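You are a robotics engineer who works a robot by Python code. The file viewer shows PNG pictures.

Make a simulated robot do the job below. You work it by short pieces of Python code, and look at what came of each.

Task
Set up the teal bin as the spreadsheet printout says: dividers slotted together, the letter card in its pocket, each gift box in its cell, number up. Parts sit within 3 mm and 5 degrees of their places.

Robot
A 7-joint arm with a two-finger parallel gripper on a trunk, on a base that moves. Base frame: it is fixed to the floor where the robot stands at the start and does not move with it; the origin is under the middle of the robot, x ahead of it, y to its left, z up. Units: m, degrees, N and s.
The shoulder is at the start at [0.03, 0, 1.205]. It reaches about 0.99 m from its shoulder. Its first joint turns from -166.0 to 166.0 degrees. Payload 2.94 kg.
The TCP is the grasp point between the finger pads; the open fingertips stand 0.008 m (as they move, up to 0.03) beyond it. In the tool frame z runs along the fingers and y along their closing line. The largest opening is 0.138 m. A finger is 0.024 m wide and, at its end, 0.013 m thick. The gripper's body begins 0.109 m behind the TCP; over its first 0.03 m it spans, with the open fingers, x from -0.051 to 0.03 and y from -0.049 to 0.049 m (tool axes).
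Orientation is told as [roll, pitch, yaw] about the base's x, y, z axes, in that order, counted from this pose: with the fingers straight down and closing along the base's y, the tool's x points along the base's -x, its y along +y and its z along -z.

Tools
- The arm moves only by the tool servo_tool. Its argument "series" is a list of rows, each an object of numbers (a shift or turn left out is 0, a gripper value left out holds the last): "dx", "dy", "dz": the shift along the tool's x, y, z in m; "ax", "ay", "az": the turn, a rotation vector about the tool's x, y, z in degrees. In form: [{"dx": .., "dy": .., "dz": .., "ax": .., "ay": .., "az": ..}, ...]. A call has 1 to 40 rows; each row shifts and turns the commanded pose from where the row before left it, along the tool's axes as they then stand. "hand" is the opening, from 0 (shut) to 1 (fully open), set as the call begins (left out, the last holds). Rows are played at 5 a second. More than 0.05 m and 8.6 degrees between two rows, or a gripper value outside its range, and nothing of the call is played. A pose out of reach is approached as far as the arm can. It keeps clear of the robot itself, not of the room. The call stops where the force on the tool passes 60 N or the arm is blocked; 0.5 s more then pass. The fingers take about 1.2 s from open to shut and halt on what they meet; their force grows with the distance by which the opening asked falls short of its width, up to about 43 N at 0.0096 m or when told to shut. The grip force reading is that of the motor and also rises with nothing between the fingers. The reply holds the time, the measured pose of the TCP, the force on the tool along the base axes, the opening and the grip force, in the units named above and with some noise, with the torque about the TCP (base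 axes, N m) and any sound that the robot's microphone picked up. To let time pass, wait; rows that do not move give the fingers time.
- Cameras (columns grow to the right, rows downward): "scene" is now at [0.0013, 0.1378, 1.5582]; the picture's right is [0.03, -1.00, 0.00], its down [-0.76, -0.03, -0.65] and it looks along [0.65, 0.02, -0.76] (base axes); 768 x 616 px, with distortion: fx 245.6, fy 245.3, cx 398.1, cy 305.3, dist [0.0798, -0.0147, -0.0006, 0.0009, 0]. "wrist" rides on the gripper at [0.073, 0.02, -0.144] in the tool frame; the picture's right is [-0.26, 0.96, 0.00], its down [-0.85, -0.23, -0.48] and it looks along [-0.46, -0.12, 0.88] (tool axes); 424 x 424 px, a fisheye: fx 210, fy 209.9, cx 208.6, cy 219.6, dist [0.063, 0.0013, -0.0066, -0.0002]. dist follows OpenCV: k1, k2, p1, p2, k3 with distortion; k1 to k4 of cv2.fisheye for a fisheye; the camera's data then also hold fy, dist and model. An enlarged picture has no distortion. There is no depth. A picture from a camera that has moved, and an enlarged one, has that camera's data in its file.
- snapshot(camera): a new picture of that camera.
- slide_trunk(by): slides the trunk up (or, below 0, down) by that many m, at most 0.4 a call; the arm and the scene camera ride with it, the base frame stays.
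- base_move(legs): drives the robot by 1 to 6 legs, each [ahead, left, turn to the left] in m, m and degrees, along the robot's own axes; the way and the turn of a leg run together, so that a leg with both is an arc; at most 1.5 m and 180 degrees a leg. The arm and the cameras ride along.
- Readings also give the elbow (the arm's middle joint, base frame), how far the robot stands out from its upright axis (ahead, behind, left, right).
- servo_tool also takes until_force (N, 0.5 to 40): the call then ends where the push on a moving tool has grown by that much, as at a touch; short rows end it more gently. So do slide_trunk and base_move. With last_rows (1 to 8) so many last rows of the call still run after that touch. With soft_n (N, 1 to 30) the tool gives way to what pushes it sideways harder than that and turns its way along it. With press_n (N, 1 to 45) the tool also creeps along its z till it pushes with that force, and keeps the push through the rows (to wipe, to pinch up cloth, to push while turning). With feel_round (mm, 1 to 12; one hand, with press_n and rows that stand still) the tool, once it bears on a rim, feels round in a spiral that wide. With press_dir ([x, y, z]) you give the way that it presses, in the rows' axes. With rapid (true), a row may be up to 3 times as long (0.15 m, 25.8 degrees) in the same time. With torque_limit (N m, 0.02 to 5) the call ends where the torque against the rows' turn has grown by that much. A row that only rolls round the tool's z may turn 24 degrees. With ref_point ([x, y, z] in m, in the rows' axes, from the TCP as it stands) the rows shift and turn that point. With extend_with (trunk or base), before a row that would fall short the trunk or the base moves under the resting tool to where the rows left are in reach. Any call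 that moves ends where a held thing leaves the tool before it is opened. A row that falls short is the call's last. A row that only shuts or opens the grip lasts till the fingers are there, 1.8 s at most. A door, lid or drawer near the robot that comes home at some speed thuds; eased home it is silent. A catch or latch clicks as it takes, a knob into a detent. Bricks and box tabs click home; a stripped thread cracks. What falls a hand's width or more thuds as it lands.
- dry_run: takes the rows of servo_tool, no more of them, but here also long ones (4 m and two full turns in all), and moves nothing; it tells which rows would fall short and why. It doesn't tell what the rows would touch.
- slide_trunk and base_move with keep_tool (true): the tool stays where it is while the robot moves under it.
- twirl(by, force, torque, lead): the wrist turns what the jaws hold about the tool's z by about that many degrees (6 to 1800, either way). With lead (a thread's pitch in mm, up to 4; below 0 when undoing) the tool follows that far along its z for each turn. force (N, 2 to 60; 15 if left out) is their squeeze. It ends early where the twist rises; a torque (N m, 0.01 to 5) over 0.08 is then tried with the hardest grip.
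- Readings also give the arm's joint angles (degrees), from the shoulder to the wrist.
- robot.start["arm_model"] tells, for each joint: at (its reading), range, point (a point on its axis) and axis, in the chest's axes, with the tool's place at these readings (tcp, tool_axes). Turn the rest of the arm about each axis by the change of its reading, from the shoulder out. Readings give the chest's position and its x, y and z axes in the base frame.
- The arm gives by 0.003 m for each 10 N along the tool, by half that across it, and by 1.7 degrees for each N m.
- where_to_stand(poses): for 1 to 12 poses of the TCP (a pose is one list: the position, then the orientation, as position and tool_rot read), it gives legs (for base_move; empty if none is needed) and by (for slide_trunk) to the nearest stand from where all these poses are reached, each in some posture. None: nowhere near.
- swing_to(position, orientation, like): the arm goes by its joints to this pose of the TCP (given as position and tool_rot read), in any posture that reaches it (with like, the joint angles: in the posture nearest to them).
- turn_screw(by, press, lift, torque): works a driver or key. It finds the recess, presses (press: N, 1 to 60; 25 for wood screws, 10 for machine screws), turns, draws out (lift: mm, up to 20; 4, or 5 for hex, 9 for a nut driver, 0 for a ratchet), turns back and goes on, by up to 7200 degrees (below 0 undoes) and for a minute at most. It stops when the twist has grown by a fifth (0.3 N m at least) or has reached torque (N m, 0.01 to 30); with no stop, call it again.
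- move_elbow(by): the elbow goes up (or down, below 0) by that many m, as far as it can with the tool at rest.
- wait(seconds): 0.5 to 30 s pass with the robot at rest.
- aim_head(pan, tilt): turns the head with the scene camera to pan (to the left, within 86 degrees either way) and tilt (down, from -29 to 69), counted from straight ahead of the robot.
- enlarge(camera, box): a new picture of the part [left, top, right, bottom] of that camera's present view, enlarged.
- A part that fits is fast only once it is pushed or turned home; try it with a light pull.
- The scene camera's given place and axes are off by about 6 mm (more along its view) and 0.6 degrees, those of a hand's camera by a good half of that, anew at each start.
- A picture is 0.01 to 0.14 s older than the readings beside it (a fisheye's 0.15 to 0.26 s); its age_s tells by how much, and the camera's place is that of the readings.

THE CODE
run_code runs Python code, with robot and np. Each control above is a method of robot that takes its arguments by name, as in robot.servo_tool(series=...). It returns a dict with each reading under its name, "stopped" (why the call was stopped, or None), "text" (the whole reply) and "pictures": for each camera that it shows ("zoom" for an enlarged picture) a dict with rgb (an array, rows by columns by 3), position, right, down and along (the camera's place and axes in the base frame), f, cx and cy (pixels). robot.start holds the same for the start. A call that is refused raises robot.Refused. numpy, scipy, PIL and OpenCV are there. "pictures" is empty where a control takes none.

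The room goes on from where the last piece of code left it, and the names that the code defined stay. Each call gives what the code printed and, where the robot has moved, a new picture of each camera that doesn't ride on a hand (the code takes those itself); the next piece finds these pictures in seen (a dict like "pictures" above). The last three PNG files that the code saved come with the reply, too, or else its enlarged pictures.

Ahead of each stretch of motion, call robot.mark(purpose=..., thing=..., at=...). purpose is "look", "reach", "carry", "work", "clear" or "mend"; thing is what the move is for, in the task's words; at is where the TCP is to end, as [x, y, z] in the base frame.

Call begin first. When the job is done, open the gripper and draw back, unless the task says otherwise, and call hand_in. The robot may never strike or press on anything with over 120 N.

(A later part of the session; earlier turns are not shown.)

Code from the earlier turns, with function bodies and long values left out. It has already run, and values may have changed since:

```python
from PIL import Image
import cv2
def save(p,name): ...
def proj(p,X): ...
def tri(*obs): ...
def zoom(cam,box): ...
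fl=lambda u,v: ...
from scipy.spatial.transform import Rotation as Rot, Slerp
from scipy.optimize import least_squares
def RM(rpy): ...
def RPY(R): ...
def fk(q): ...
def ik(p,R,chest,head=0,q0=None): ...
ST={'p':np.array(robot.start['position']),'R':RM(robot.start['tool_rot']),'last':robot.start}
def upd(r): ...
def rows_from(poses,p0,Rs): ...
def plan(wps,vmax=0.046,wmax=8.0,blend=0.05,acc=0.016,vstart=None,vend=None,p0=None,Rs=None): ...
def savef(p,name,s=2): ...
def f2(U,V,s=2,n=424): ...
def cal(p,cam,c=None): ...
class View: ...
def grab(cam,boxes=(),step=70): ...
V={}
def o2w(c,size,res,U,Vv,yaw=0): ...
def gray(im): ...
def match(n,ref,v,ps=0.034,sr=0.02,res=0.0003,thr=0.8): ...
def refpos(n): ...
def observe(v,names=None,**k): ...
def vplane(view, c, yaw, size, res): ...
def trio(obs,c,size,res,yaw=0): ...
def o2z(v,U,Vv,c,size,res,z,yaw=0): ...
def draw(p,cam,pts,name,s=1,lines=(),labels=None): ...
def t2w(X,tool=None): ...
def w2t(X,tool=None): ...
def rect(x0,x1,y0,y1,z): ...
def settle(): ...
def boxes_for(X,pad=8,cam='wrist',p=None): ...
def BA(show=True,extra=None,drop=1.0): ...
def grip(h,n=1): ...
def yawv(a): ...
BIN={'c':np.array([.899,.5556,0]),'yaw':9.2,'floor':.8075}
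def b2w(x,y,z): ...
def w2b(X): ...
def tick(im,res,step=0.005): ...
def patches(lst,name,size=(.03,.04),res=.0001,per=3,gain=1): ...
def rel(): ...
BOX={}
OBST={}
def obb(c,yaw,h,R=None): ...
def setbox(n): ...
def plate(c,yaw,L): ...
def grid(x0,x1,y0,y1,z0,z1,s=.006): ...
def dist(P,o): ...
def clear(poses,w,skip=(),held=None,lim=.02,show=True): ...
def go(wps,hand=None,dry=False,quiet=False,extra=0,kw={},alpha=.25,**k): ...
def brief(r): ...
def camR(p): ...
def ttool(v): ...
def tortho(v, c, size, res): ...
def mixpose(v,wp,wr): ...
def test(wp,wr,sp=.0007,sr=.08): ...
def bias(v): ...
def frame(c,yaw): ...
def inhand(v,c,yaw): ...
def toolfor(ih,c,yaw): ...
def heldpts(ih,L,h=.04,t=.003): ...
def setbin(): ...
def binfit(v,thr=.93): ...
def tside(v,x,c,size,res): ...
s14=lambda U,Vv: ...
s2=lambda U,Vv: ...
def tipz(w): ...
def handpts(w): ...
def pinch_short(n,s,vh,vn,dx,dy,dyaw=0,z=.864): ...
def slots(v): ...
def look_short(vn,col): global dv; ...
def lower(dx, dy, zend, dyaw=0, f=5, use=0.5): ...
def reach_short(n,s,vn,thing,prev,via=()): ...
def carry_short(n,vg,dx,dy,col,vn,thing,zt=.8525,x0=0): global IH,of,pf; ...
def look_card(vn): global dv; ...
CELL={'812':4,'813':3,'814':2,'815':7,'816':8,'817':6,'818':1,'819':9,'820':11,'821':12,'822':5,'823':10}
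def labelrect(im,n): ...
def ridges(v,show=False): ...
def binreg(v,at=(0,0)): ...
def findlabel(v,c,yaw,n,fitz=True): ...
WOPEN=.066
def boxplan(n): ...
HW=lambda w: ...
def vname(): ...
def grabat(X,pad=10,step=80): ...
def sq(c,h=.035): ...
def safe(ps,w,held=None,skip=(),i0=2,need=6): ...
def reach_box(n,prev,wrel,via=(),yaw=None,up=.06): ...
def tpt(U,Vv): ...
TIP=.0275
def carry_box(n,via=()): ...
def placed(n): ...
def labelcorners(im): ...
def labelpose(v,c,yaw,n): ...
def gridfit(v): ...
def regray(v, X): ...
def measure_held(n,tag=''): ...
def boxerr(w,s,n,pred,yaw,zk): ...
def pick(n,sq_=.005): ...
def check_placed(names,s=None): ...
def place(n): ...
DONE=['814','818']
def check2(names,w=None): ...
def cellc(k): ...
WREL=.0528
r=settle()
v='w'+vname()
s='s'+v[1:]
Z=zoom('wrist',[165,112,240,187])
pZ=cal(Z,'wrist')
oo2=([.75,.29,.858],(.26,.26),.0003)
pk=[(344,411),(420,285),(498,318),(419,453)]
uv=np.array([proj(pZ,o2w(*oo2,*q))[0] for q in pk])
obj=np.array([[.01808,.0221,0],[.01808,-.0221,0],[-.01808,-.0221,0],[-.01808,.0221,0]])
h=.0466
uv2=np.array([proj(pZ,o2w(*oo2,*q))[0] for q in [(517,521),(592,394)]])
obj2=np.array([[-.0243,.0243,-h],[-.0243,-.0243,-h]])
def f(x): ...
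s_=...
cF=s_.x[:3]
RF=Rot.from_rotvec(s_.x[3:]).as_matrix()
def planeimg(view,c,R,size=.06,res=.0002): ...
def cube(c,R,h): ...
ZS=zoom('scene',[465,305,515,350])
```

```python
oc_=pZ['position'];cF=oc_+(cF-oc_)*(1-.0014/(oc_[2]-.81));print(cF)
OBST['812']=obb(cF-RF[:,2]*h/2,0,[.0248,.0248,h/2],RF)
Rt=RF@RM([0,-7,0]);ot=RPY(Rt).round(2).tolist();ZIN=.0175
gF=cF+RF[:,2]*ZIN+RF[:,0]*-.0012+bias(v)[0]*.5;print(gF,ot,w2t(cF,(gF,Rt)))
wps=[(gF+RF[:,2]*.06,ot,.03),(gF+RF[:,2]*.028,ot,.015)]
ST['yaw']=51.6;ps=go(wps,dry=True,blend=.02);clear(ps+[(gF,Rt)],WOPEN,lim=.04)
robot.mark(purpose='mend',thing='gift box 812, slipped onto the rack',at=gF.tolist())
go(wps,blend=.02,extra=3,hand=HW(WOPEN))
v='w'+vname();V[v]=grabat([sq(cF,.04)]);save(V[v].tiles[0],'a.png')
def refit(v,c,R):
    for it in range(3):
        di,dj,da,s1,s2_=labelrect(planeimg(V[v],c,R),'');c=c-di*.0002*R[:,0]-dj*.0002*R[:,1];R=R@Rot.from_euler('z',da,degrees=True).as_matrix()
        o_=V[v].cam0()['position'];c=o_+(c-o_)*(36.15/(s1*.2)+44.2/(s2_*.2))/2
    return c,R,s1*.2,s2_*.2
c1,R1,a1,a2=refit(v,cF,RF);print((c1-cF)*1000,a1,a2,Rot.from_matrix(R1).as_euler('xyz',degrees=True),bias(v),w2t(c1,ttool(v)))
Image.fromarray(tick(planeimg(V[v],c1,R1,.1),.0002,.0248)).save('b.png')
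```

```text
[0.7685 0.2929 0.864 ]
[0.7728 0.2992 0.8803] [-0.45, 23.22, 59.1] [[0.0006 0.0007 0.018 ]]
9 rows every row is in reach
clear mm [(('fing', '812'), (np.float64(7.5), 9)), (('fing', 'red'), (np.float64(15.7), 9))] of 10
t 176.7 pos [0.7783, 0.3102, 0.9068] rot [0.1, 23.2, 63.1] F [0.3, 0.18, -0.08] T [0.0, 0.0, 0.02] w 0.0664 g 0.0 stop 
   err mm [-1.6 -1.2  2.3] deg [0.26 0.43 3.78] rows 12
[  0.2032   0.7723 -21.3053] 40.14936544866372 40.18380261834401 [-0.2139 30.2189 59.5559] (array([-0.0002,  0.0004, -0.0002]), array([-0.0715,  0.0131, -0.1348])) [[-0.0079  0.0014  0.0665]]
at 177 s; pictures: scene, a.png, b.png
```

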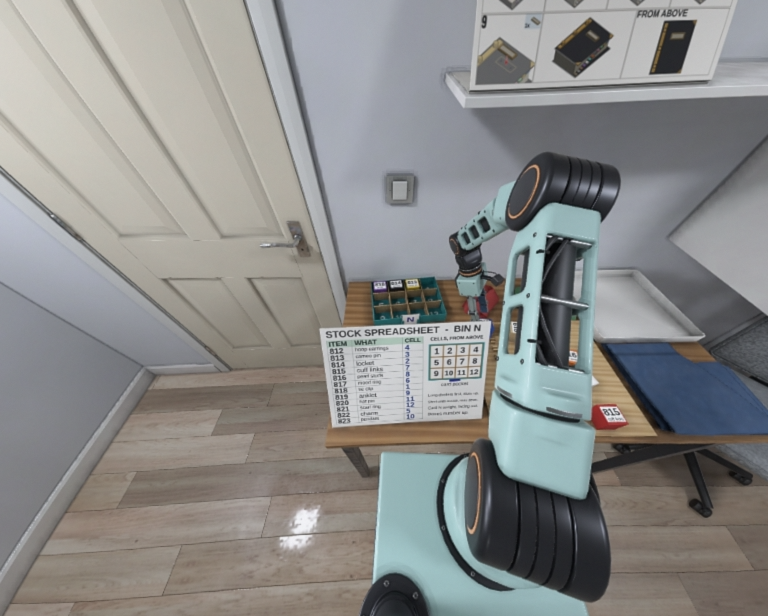

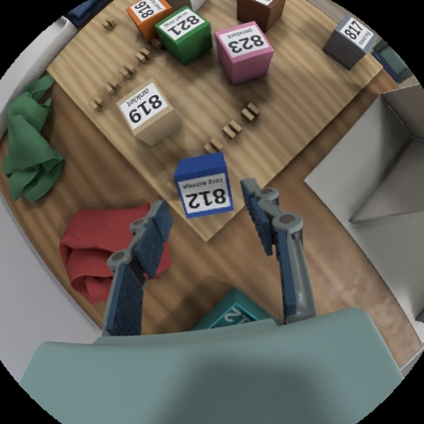

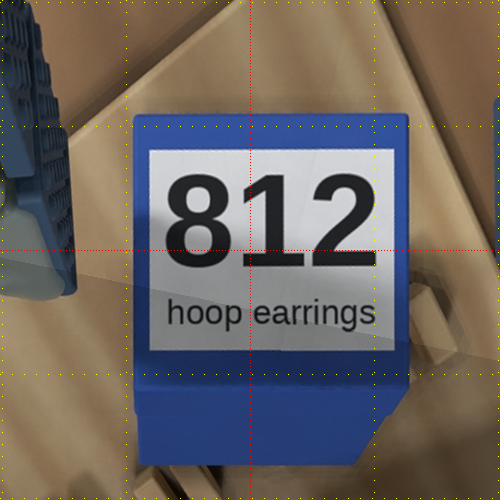

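```python
ST['cp']=ST['p'].copy();ST['cR']=ST['R'].copy();ST['yaw']=63.1
I=gray(planeimg(V[v],cF,RF,.08));T=gray(BOX['812']['T'])[65:235,45:255];m=cv2.matchTemplate(I,T,cv2.TM_CCOEFF_NORMED);_,sc,_,(j,i)=cv2.minMaxLoc(m)
c0=cF-(i-115)*.0002*RF[:,0]-(j-95)*.0002*RF[:,1];print(sc,(c0-cF)*1000)
c1,R1,a1,a2=refit(v,c0,RF);print((c1-cF)*1000,a1,a2,Rot.from_matrix(R1).as_euler('xyz',degrees=True),w2t(c1,ttool(v)))
Image.fromarray(tick(planeimg(V[v],c1,R1,.1),.0002,.0248)).save('b.png')
```

```text
0.8476646542549133 [ 2.3476  0.414  -0.8929]
[2.1892 0.52   0.8622] 36.223970089237014 44.11047504454967 [-0.1992 30.219  59.5851] [[ 0.0001 -0.0004  0.0459]]
at 177 s; pictures: b.png
```

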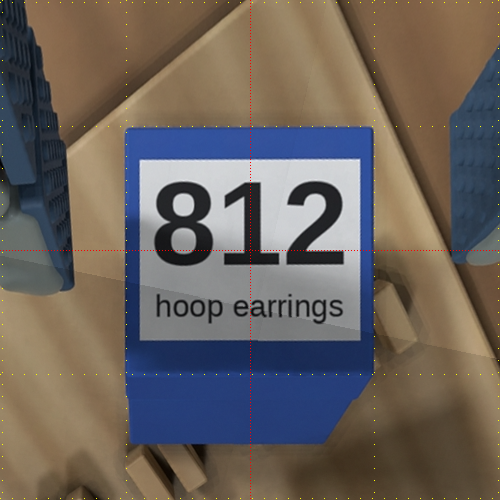

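```python
Rt=R1@RM([0,-7,0]);ot=RPY(Rt).round(2).tolist();gF=c1-Rt@np.array([-.0008,0,.0172])+bias(v)[0];print(gF,ot)
go([(gF+R1[:,2]*.016,ot,.008),(gF,ot,.005)],blend=.004,extra=1)
r=grip(HW(.0446),2)
v='w'+vname();V[v]=grabat([sq(c1,.04)]);save(V[v].tiles[0],'a.png')
c2_,R2,a1,a2=refit(v,c1,R1);p,R=ttool(v);print(w2t(c2_,(p,R)),a1,a2,(c2_-c1)*1000)
Image.fromarray(tick(planeimg(V[v],c2_,R2,.1),.0002,.0248)).save('b.png')
b=BOX['812'];b['IH']=(w2t(c2_,(p,R))[0],R.T@R2);print(Rot.from_matrix(b['IH'][1]@np.diag([-1,1,-1])).as_euler('xyz',degrees=True))
```

```text
[0.7734 0.2991 0.8808] [-0.19, 23.22, 59.61]
t 178.2 pos [0.7717, 0.2989, 0.8804] rot [0.2, 23.3, 59.5] F [0.7, -0.3, 0.3] T [-0.01, 0.05, 0.01] w 0.0664 g 0.0 stop 
   err mm [-1.7 -0.2 -0.4] deg [ 0.11  0.35 -0.26] rows 7
t 179.2 pos [0.7717, 0.2989, 0.8804] rot [0.2, 23.3, 59.5] F [0.29, 0.24, 0.28] T [0.02, 0.03, 0.01] w 0.0495 g 16.7 stop 
[[-0.0069 -0.0051  0.0306]] 39.842358894778535 40.42509537723451 [  2.257   -1.1478 -14.9471]
[0.3004 7.0274 0.0293]
at 179 s; pictures: scene, a.png, b.png
```

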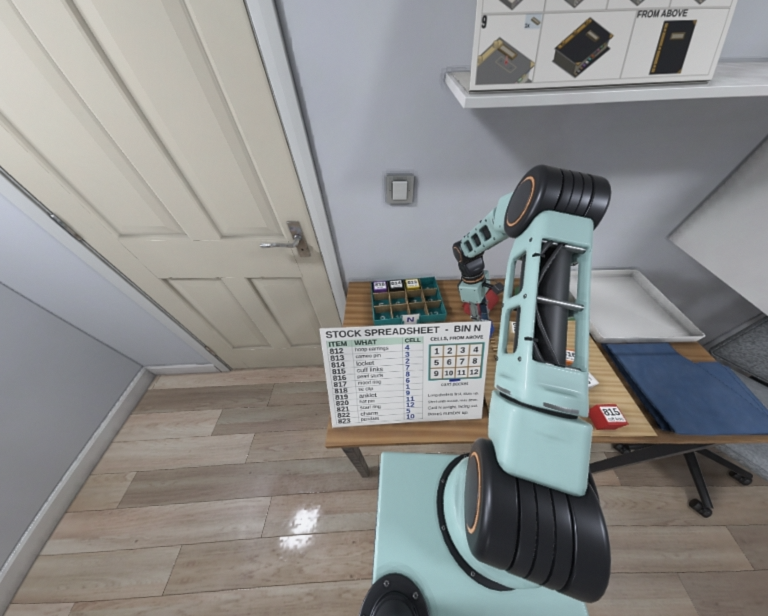

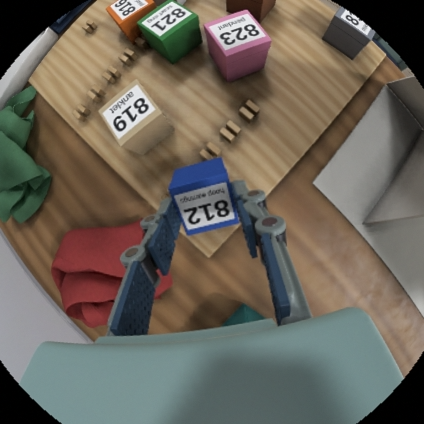

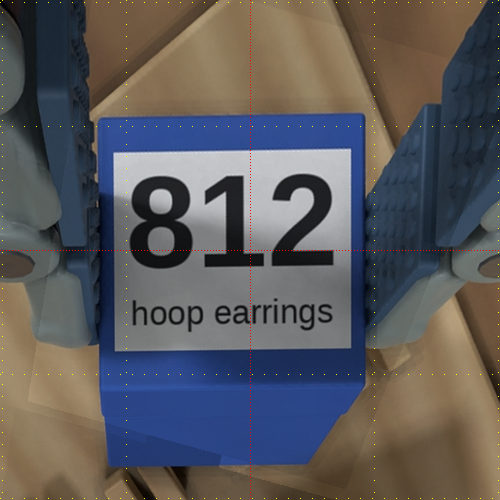

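```python
def refit2(v,c,R,n):
    for _ in range(2):
        I=gray(planeimg(V[v],c,R,.08));T=gray(BOX[n]['T'])[65:235,45:255];m=cv2.matchTemplate(I,T,cv2.TM_CCOEFF_NORMED);_,sc,_,(j,i)=cv2.minMaxLoc(m)
        c=c-(i-115)*.0002*R[:,0]-(j-95)*.0002*R[:,1]
    for it in range(3):
        di,dj,da,s1,s2_=labelrect(planeimg(V[v],c,R),'');c=c-di*.0002*R[:,0]-dj*.0002*R[:,1];R=R@Rot.from_euler('z',da,degrees=True).as_matrix()
        if it<2: o_=V[v].cam0()['position'];c=o_+(c-o_)*(36.15/(s1*.2))
    return c,R,s1*.2,s2_*.2,sc
c2_,R2,a1,a2,sc=refit2(v,c1,R1,'812');p,R=ttool(v);print(w2t(c2_,(p,R)),a1,a2,sc,(c2_-c1)*1000)
b['IH']=(w2t(c2_,(p,R))[0],R.T@R2);assert abs(b['IH'][0][2]-.017)<.003 and abs(b['IH'][0][1])<.0015
Image.fromarray(draw(V[v].tiles[1],'wrist',[],None,1.6,cube(c2_,R2,h))).save('c.png')
def carry_box(n,via=(),zpf=None,lift=.095):
    b=BOX[n];k=CELL[n];h=b['c'][2]-.8117;OBST.pop(n,None)
    pf,Rf=toolfor(b['IH'],b2w(*cellc(k),.8059+h),BIN['yaw'])
    if zpf is None: pf[2]=b['zg']-.0058
    of=RPY(Rf).round(2).tolist();b['pf']=pf;print('pf',pf,of)
    p=ST['cp'];oc=RPY(ST['cR']);oc[2]+=360*round((ST['yaw']-oc[2])/360)
    wps=[(p+[0,0,lift],oc.tolist(),.025)]+list(via)+[(pf+[0,0,.095],of),(pf+[0,0,.048],of,.018)]
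    kw=dict(blend=.04,vmax=.038,wmax=7,acc=.01)
    ps=go(wps,dry=True,**kw);safe(ps,.05,held=grid(-.025,.025,-.025,.025,-h,0)@b['IH'][1].T+b['IH'][0],i0=4,need=5)
    rr=robot.dry_run(series=rows_from(ps,ST['cp'],ST['cR'])[:40])['text'];assert rr.startswith('every row'),rr
    robot.mark(purpose='carry',thing=f'gift box {n} to cell {k}',at=pf.tolist())
    r=go(wps,extra=3,**kw);print(ST['last']['joint angles'])
    if r['stopped']: ST['cp']=ST['p'].copy();ST['cR']=ST['R'].copy()
    assert not r['stopped'] and r['gripper_width']>.046
    return measure_held(n)
carry_box('812',zpf=1)
```

```text
[[0.0004 0.0007 0.0145]] 36.15042914026627 43.01289351582403 0.8207582235336304 [-2.858   1.4103  2.7501]
pf [0.9836 0.465  0.8669] [0.3, -7.03, 8.54]
16 rows every row is in reach
clear {'held-binR': 9.7, 'held-binF': 9.8, 'held-s_right': 10.4, 'held-longF': 10.7, 'held-813p': 17.3}
t 183.1 pos [0.9824, 0.4648, 0.9142] rot [0.1, -7.3, 8.6] F [-0.14, -0.2, 0.17] T [0.01, 0.0, -0.01] w 0.0495 g 17.3 stop 
   err mm [-1.2 -0.2 -0.7] deg [-0.16 -0.3   0.04] rows 19
[3.0, 69.4, 12.8, 46.2, -12.9, 58.3, -1.4]
w53 812 cell 4 ERR [ 1.3 -0.5] yaw -0.16 z 53.6 (size 54.7 known 53.1)  q 0.8 (16, 17)
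at 183 s; pictures: scene, c.png, a.png
```

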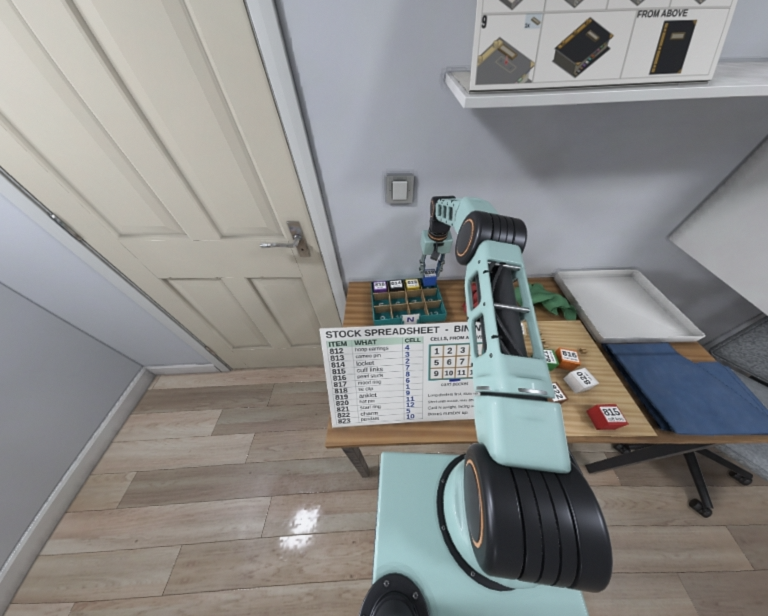

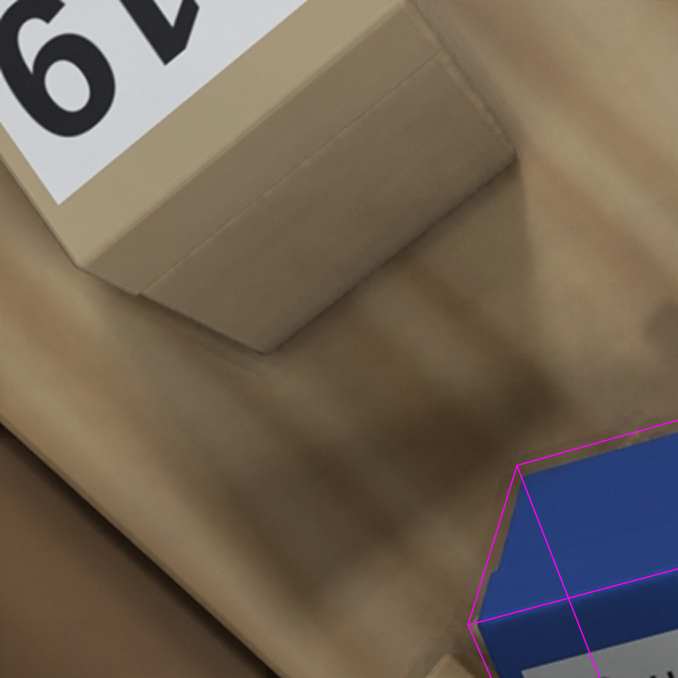

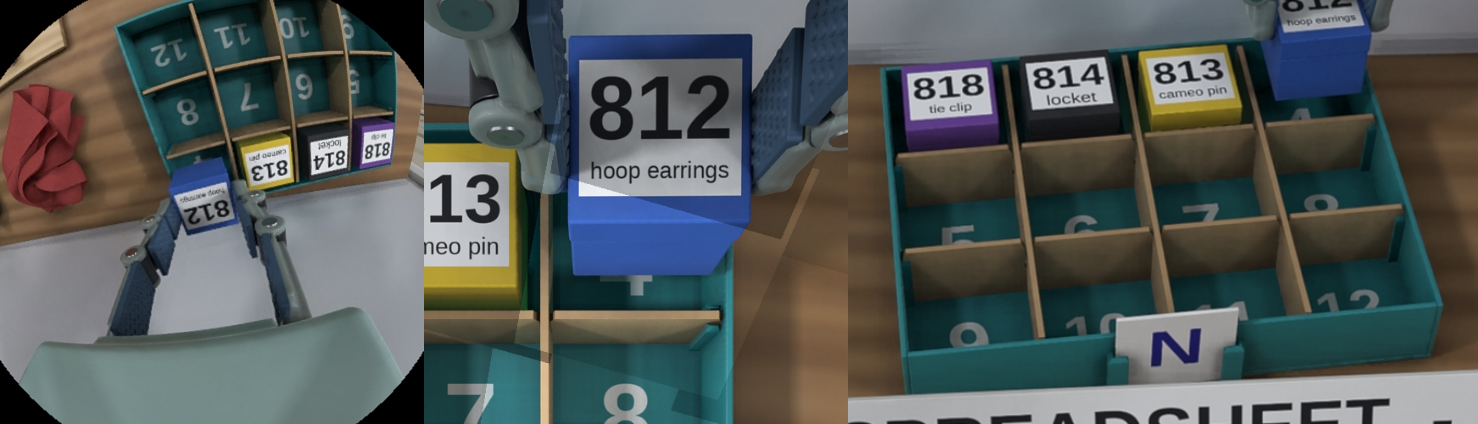

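```python
e_=BOX['812']['err'];BOX['812']['err']=(e_[0]+[.0005,0],e_[1],0)
place('812');save(zoom('scene',[408,268,448,303]),'c.png')
```

```text
t 185.7 pos [0.9812, 0.465, 0.875] rot [0.0, -7.3, 8.6] F [0.6, 0.9, 1.7] T [-0.05, -0.01, 0.0] w 0.0495 g 17.4 stop stopped in row 11: the force on the tool changed by as much as was ask
   err mm [ 0.5 -0.1  0. ] deg [-0.21 -0.24 -0.07] rows 11
z above expected mm 8.1
w54 812 cell 4 ERR [0.4 0. ] yaw -0.06 z 14.1 (size 14.8 known 13.9)  q 0.79 (15, 15)
at 186 s; pictures: scene, b.png, c.png
```

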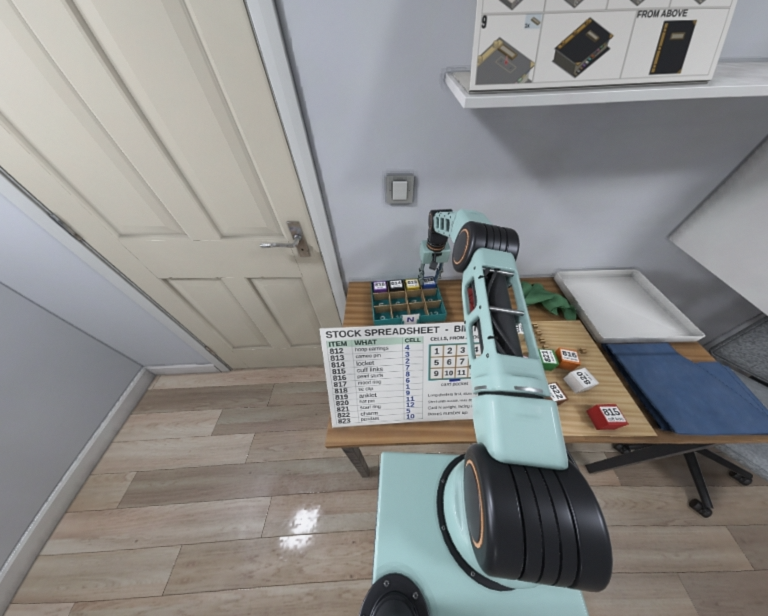

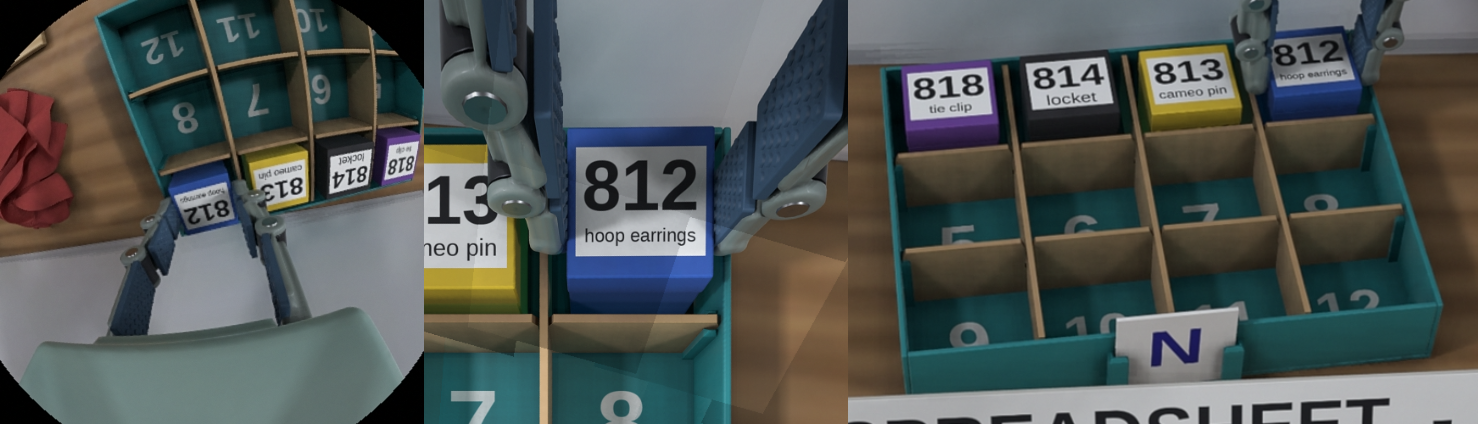

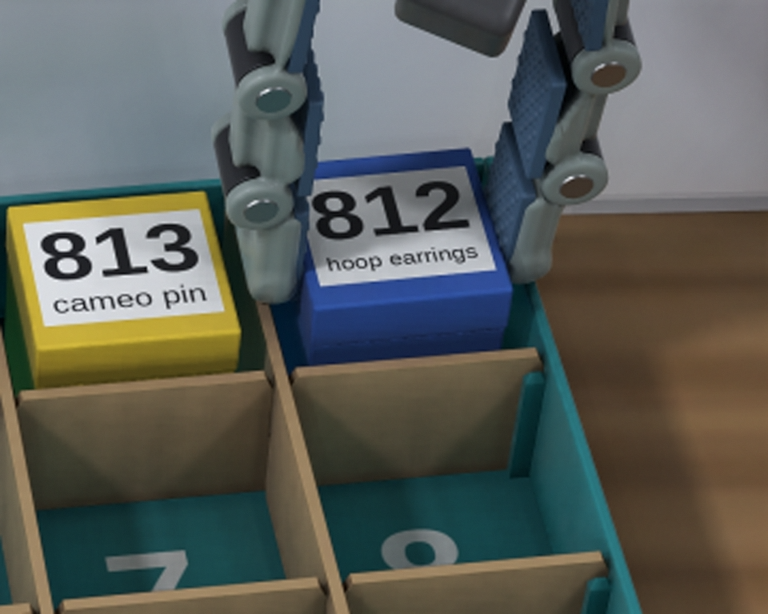

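```python
def boxplan(n):
    b=BOX[n];k=CELL[n];h=b['c'][2]-.8117;prot=b['c'][2]-.8528
    d=max(prot-.0005,.009);R=RM([0,0,b['up']]);g=b['c']-[0,0,d]+[0,0,TIP]
    return dict(g=g,o=[0,0,b['up']],pf=b2w(*cellc(k),.8059+h-d+TIP),of=[0,0,BIN['yaw']],d=d,h=h,prot=prot)
placed('812');DONE.append('812')
v=reach_box('821','gift box 812 in cell 4',WREL);check_placed(DONE)
```

```text
15 rows every row is in reach
clear {'fing-821': 19.1}
t 186.8 pos [0.9805, 0.4652, 0.8753] rot [-0.1, -7.2, 8.5] F [-0.19, -0.13, 0.99] T [-0.03, -0.01, 0.02] w 0.0533 g 0.4 stop 
t 190.2 pos [0.6578, 0.115, 0.9084] rot [0.3, 0.0, 87.5] F [0.56, 0.18, -0.21] T [-0.01, 0.01, 0.04] w 0.0533 g 0.1 stop 
   err mm [2.6 1.4 0.4] deg [0.01 0.3  0.07] rows 17
[60.7, 46.9, 28.3, 100.8, -32.3, 40.8, -102.3]
w55 label 821 match 0.94 aspect 36.1 offset mm [-0.2  0.5 -0.7] yaw -0.26 bias [-0.7  0.3  0.2]
  placed 814 cell 2 err mm [ 1.3 -0.2] yaw 0.2 q 0.97 36.5
  placed 818 cell 1 err mm [ 1.3 -1.3] yaw -0.3 q 0.96 36.3
  placed 813 cell 3 err mm [-0.9  1.7] yaw -0.6 q 0.97 36.2
  placed 812 cell 4 err mm [ 2.3 -0.2] yaw -1.6 q 0.91 36.4
  grid [0.  0.3] 14 18
at 190 s; pictures: scene, a.png
```

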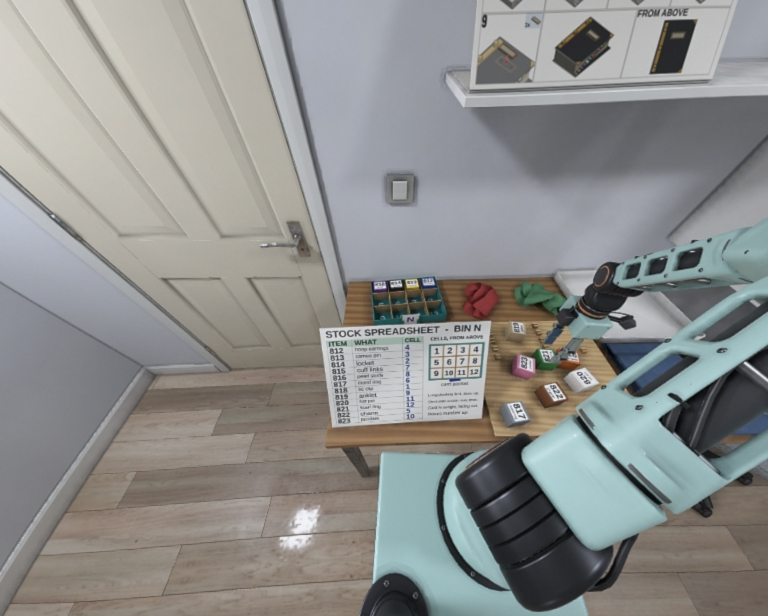

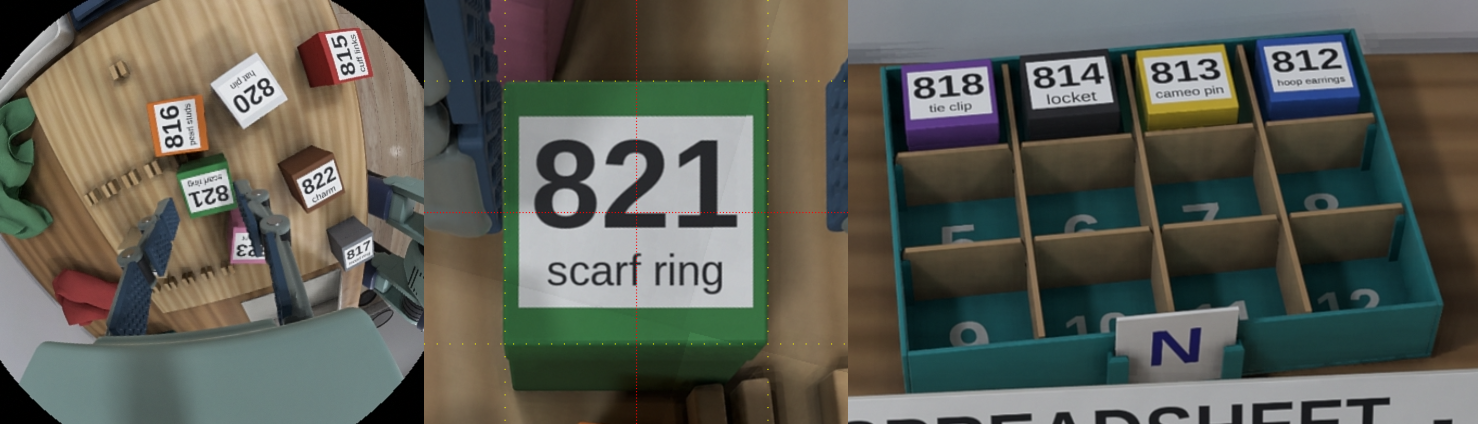

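```python
pick('821'); carry_box('821')
```

```text
label ok True target [0.6551 0.114  0.8786]
t 191.4 pos [0.6555, 0.114, 0.8785] rot [0.0, 0.0, 87.3] F [0.5, -0.7, -0.3] T [-0.01, 0.01, 0.01] w 0.0663 g 0.1 stop 
   err mm [ 0.4  0.  -0.1] deg [0.   0.   0.13] rows 5
t 192.4 pos [0.6554, 0.114, 0.8786] rot [0.0, 0.0, 87.3] F [0.04, 0.05, -0.07] T [-0.02, 0.02, -0.02] w 0.0494 g 17.5 stop 
w56 in hand mm [ 1.7  0.3 18.1] yaw -0.05 0.91 36.0 label z 0.8601
pf [0.854  0.4448 0.8728] [0.02, -0.06, 9.11]
19 rows every row is in reach
clear {'held-binN': 9.7, 'held-binR': 9.7, 'held-s_right': 10.4, 'held-longN': 10.8}
t 196.9 pos [0.8533, 0.4436, 0.9226] rot [0.2, -0.3, 9.1] F [0.09, 0.12, -0.43] T [0.02, 0.01, -0.02] w 0.0494 g 17.4 stop 
   err mm [-0.7 -1.2  1.8] deg [ 0.22 -0.21 -0.01] rows 22
[7.8, 51.6, 13.1, 81.4, -13.5, 48.2, 0.4]
w57 821 cell 12 ERR [ 0.7 -1.5] yaw 0.17 z 57.6 (size 58.2 known 57.8) ztri 57.3 miss 0.1 scene [ 0.3 -1.5] q 0.71 (11, 15)
at 197 s; pictures: scene, c.png, a.png
```

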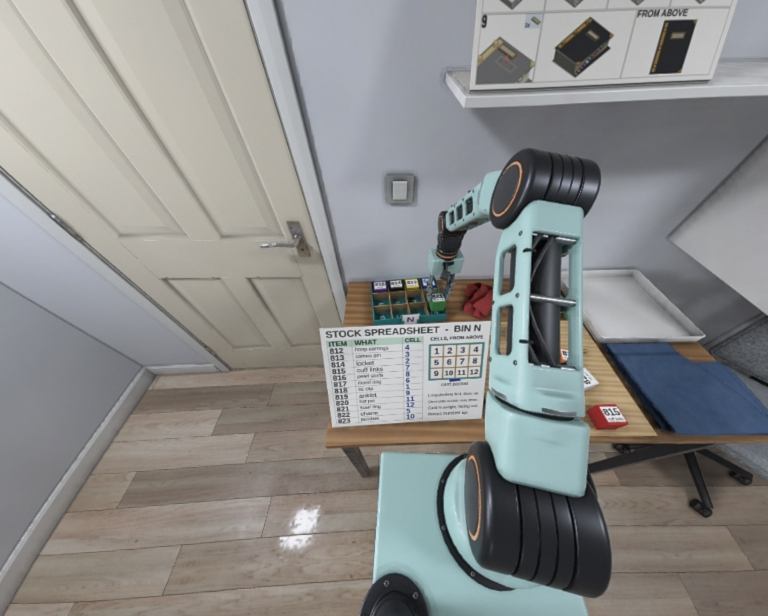

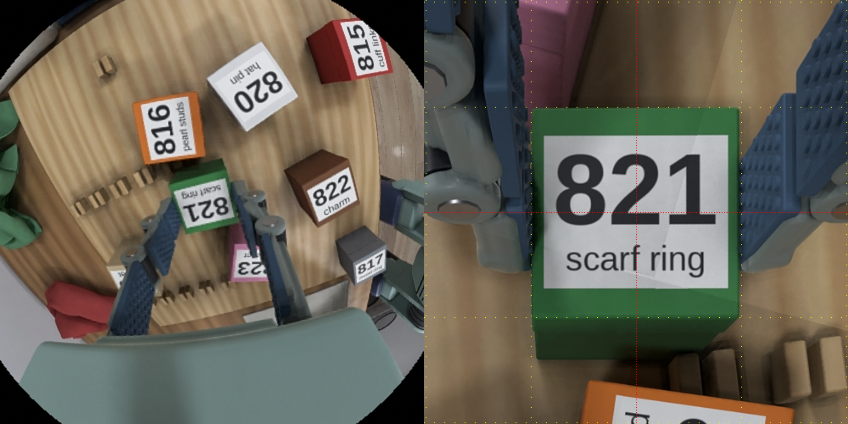

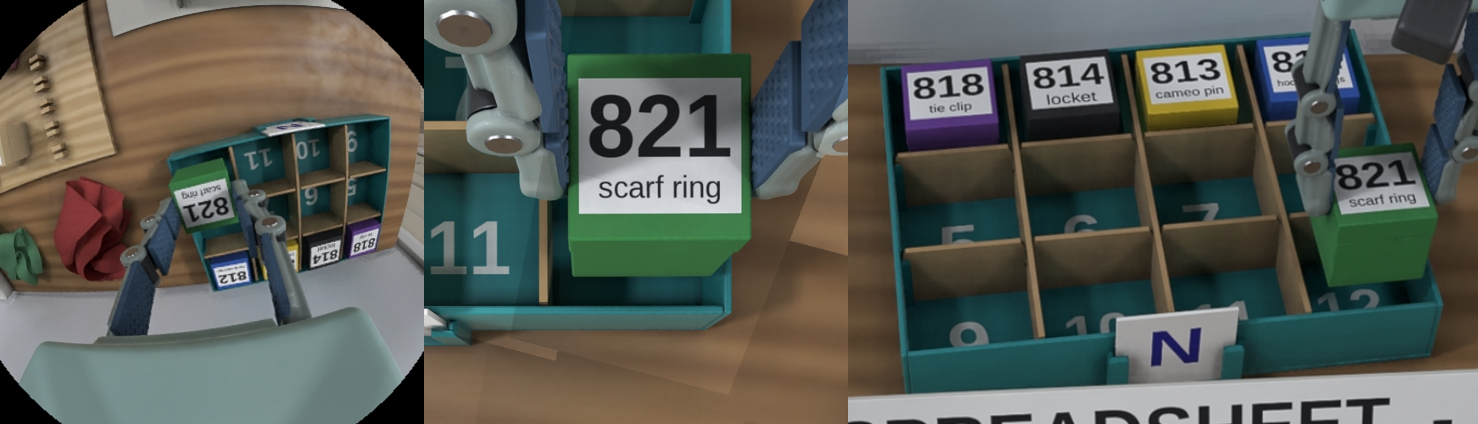

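```python
place('821'); 
try: check2(['812','813'])
except Exception as e: print(e)
```

```text
t 199.7 pos [0.8519, 0.4453, 0.8751] rot [0.2, -0.3, 9.2] F [0.0, 0.5, 0.3] T [-0.1, -0.01, 0.03] w 0.0494 g 17.1 stop stopped in row 11: the force on the tool changed by as much as was ask
   err mm [-0.7  0.2  0. ] deg [ 0.16 -0.16  0.18] rows 11
z above expected mm 2.3
w58 821 cell 12 ERR [-1.2  1.4] yaw -0.17 z 10.9 (size 10.3 known 10.3) ztri 11.6 miss 1.3 scene [-1.  -0.1] q 0.81 (13, 15)
w58 812 cell 4 ERR [ 1.4 -0.7] yaw -3.09 z 5.9 (size 6.7 known 5.5)  q 0.82 (13, 15)
expected non-empty vector for x
at 200 s; pictures: scene, b.png
```

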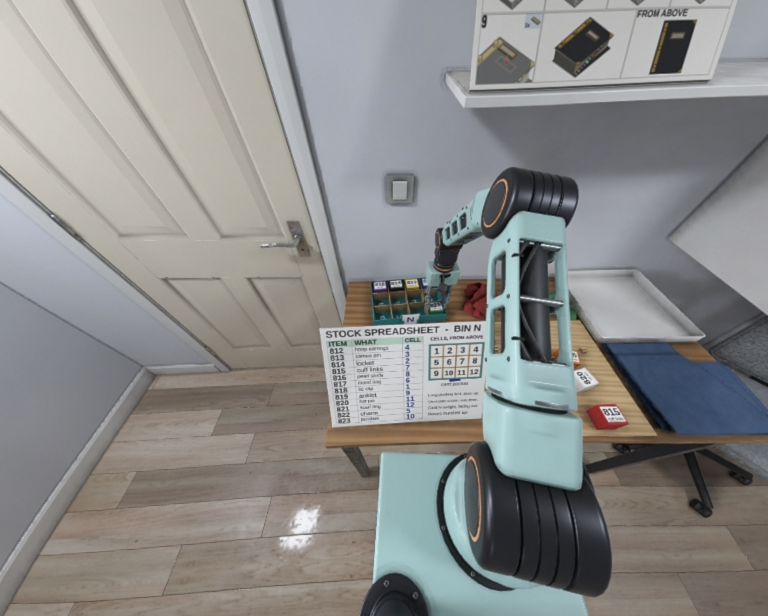

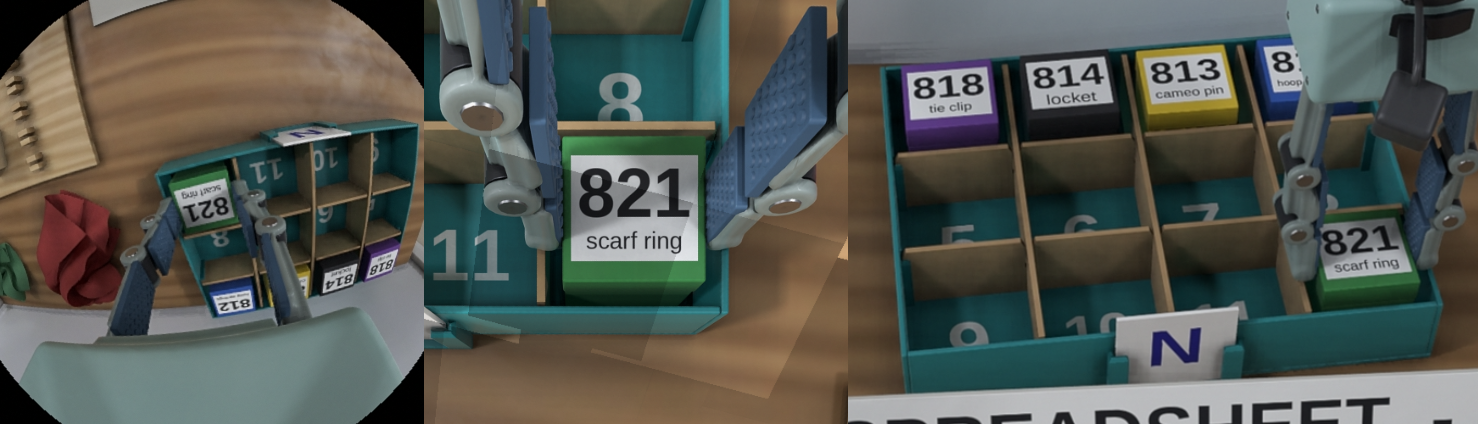

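```python
placed('821');DONE.append('821')
v=reach_box('816','gift box 821 in cell 12',WREL); check_placed(DONE)
```

```text
14 rows every row is in reach
clear {'fing-816': 19.1, 'fing-820': 28.3}
t 200.3 pos [0.8518, 0.4453, 0.8751] rot [0.2, -0.3, 9.2] F [0.15, 0.26, 0.37] T [0.01, 0.0, 0.0] w 0.0525 g 0.1 stop 
t 203.7 pos [0.6618, 0.0445, 0.9078] rot [-0.2, 0.1, -11.0] F [-0.04, -0.02, -0.26] T [0.01, 0.02, -0.01] w 0.0525 g 0.1 stop 
   err mm [-0.7 -1.4  1.7] deg [-0.18  0.14 -0.14] rows 16
[50.5, 48.8, 8.3, 89.2, -9.5, 42.6, -26.9]
w59 label 816 match 0.87 aspect 36.2 offset mm [-1.2 -0.9 -0.8] yaw 0.05 bias [-1.9 -1.   0.3]
  placed 814 cell 2 err mm [ 1.3 -0.2] yaw 0.1 q 0.97 36.4
  placed 818 cell 1 err mm [ 1.3 -1.3] yaw -0.3 q 0.96 36.4
  placed 813 cell 3 err mm [-0.9  1.7] yaw -0.6 q 0.97 36.2
  placed 812 cell 4 err mm [ 2.3 -0.2] yaw -1.6 q 0.92 36.4
  placed 821 cell 12 err mm [0.2 0.5] yaw 0.2 q 0.95 36.3
  grid [-0.   0.1] 13 15
at 204 s; pictures: scene, a.png
```

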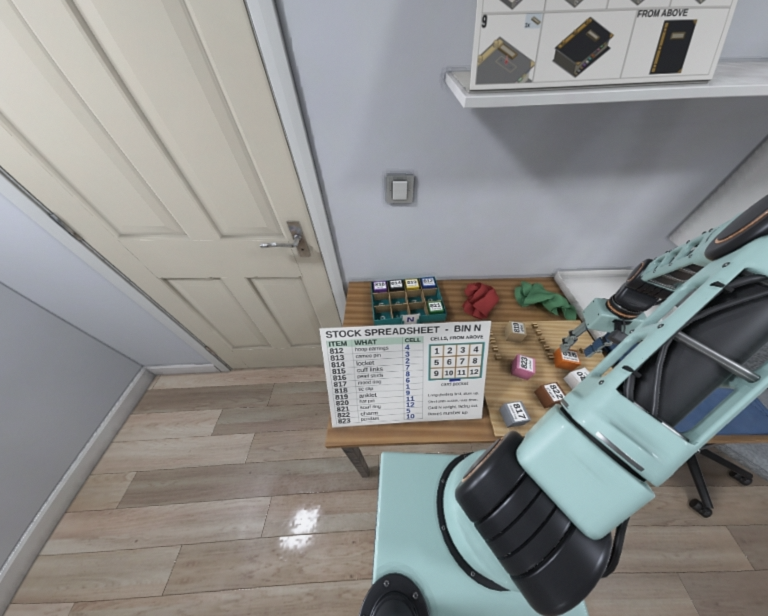

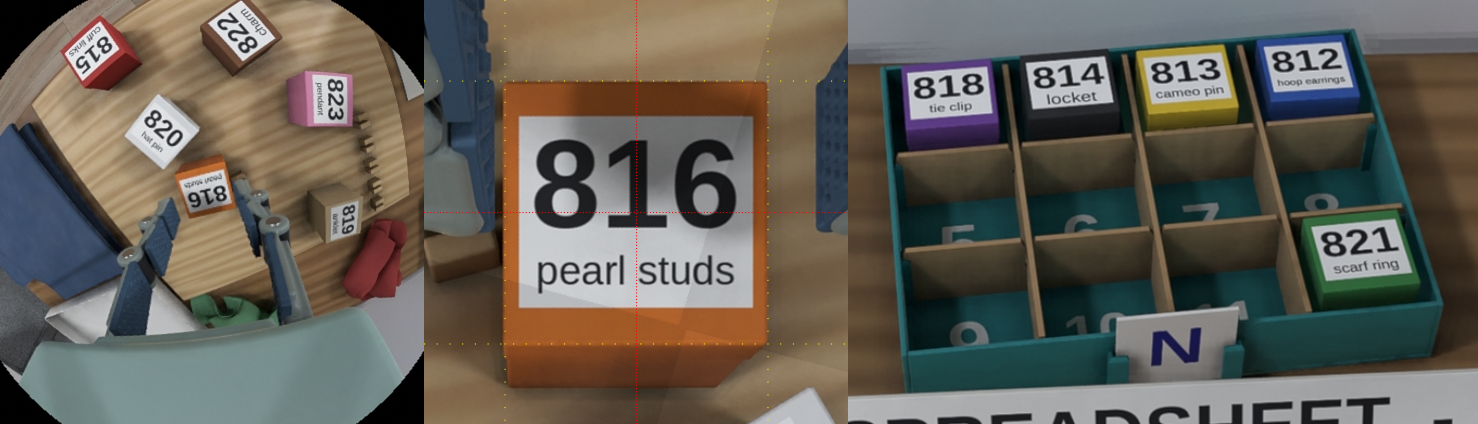

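```python
assert BOX['816']['seen'][2]>.85
pick('816'); carry_box('816')
```

```text
label ok False target [0.6625 0.0459 0.8771]
t 205.0 pos [0.6628, 0.0457, 0.8768] rot [-0.2, 0.1, -11.0] F [0.4, -0.6, -0.3] T [0.01, 0.03, -0.01] w 0.0663 g 0.0 stop 
   err mm [ 0.3 -0.2 -0.3] deg [-0.18  0.14 -0.14] rows 5
t 206.0 pos [0.6629, 0.0456, 0.8769] rot [-0.2, 0.1, -11.0] F [-0.16, 0.05, -0.07] T [-0.03, 0.03, -0.01] w 0.0492 g 17.0 stop 
w60 in hand mm [ 0.9  0.3 18.8] yaw -0.11 0.82 36.2 label z 0.8587
pf [0.9195 0.4553 0.8711] [-0.22, 0.04, 9.18]
20 rows every row is in reach
clear {'held-binR': 9.3, 'held-longN': 10.0, 'held-s_right': 10.0, 'held-longF': 10.1, 'held-821p': 17.3}
t 210.9 pos [0.9182, 0.4542, 0.921] rot [-0.1, 0.1, 9.0] F [0.04, 0.0, -0.57] T [0.02, 0.03, -0.02] w 0.0492 g 16.8 stop 
   err mm [-1.3 -1.1  1.9] deg [ 0.11  0.08 -0.18] rows 23
[4.1, 62.2, 11.9, 59.5, -12.3, 59.5, -0.9]
w61 816 cell 8 ERR [1.4 0.1] yaw -0.21 z 54.8 (size 55.0 known 56.0) ztri 53.9 miss 0.8 scene [-0.5 -0.1] q 0.87 (13, 16)
at 211 s; pictures: scene, c.png, a.png
```

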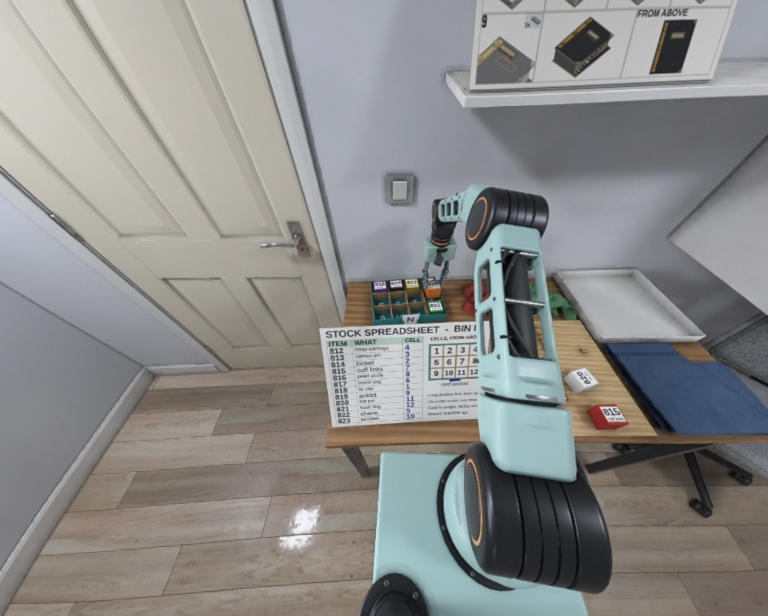

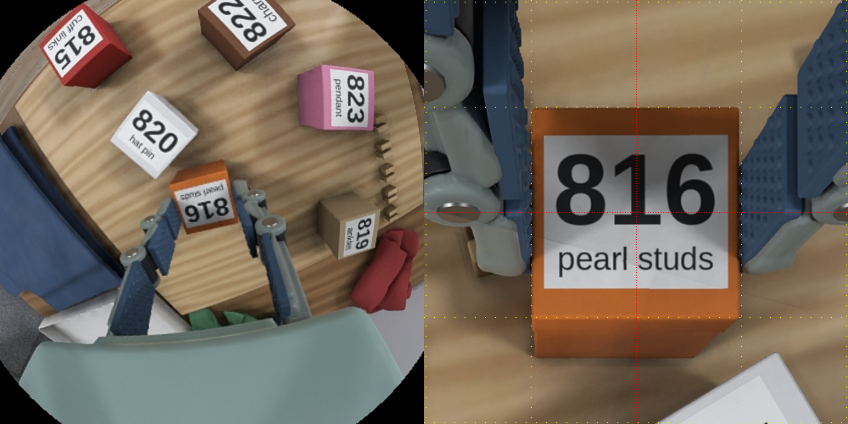

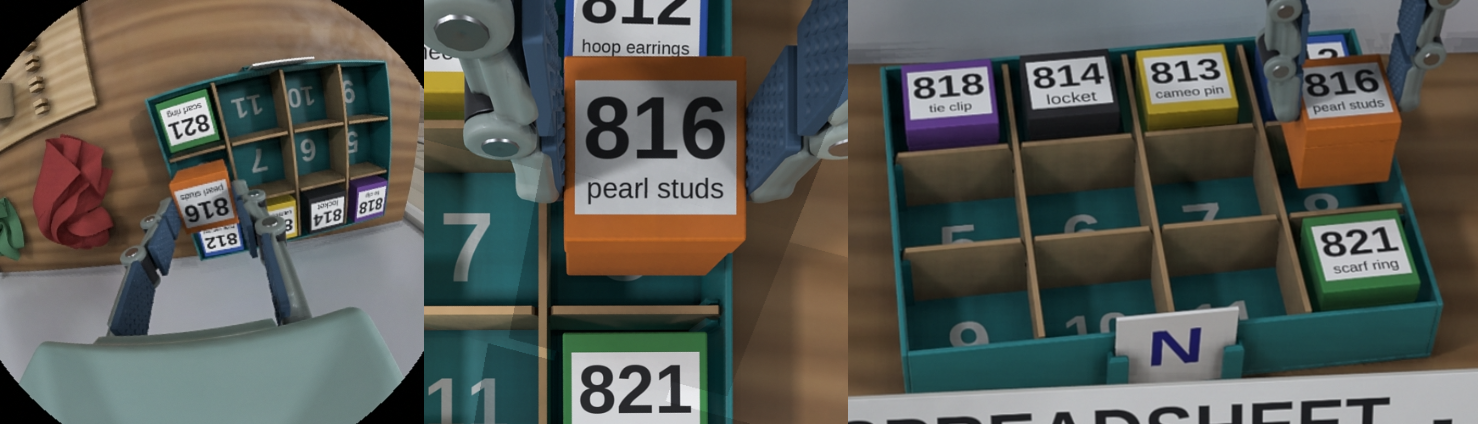

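```python
e=BOX['816']['err'];BOX['816']['err']=(np.array([.0006,0.]),e[1],e[2])
place('816')
for n in ['812','821']:
    try: check2([n])
    except Exception as e: print(e)
```

```text
t 213.6 pos [0.9173, 0.4552, 0.8748] rot [-0.1, 0.1, 9.0] F [0.1, 1.3, 1.1] T [-0.03, -0.03, 0.0] w 0.0492 g 17.5 stop stopped in row 11: the force on the tool changed by as much as was ask
   err mm [-0.6  1.   0. ] deg [ 0.08  0.06 -0.24] rows 11
z above expected mm 3.7
w62 816 cell 8 ERR [-1.   0.7] yaw -0.41 z 9.2 (size 9.0 known 9.8) ztri 8.8 miss 0.3 scene [-1.8  0.7] q 0.87 (15, 16)
w62 812 cell 4 ERR [ 2.2 -0.4] yaw -1.84 z 5.8 (size 6.5 known 5.5)  q 0.99 (15, 16)
w62 821 cell 12 ERR [-0.5  1. ] yaw 0.04 z 8.3 (size 8.7 known 7.7) ztri 8.6 miss 0.3 scene [0.2 0.5] q 0.96 (15, 16)
at 214 s; pictures: scene, b.png
```

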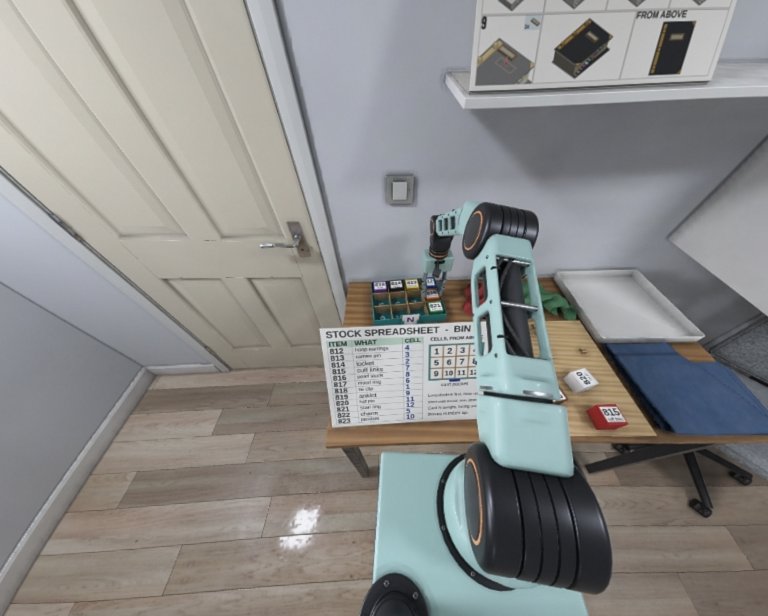

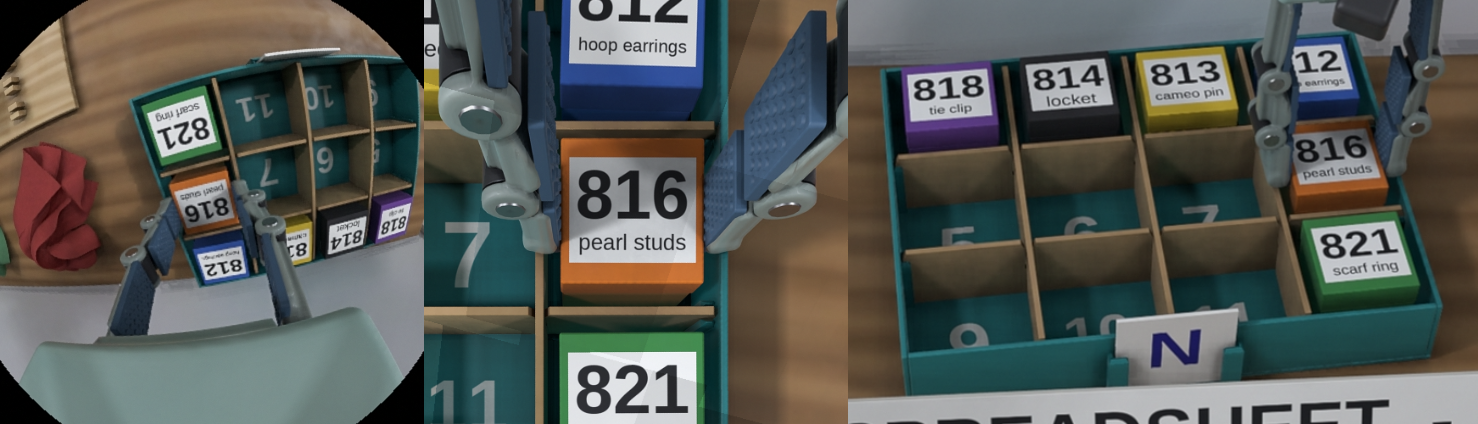

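```python
placed('816');DONE.append('816')
v=reach_box('820','gift box 816 in cell 8',WREL); check_placed(DONE)
```

```text
17 rows every row is in reach
clear {'fing-820': 19.1}
t 214.2 pos [0.917, 0.4536, 0.8748] rot [-0.2, 0.1, 9.5] F [-0.45, 0.83, 0.54] T [0.0, -0.03, 0.0] w 0.0526 g 0.1 stop 
t 218.1 pos [0.5912, 0.0334, 0.9045] rot [0.0, 0.0, 110.2] F [0.14, -0.09, -0.23] T [0.02, 0.01, -0.02] w 0.0526 g 0.1 stop 
   err mm [-0.9 -0.5 -1.3] deg [0.   0.   0.16] rows 19
[76.2, 50.4, 34.1, 98.5, -38.8, 43.5, -132.8]
w63 label 820 match 0.96 aspect 36.1 offset mm [-0.3 -0.2 -1. ] yaw 0.12 bias [-0.1 -0.  -0.5]
  placed 814 cell 2 err mm [ 1.3 -0.1] yaw 0.1 q 0.97 36.4
  placed 818 cell 1 err mm [ 1.3 -1.3] yaw -0.4 q 0.96 36.4
  placed 813 cell 3 err mm [-0.9  1.7] yaw -0.6 q 0.97 36.3
  placed 812 cell 4 err mm [ 2.3 -0.3] yaw -1.6 q 0.91 36.4
  placed 821 cell 12 err mm [0.1 0.5] yaw 0.4 q 0.94 36.3
  placed 816 cell 8 err mm [-0.5 -0.5] yaw 0.6 q 0.96 36.4
  grid [0.  0.3] 14 18
at 218 s; pictures: scene, a.png
```

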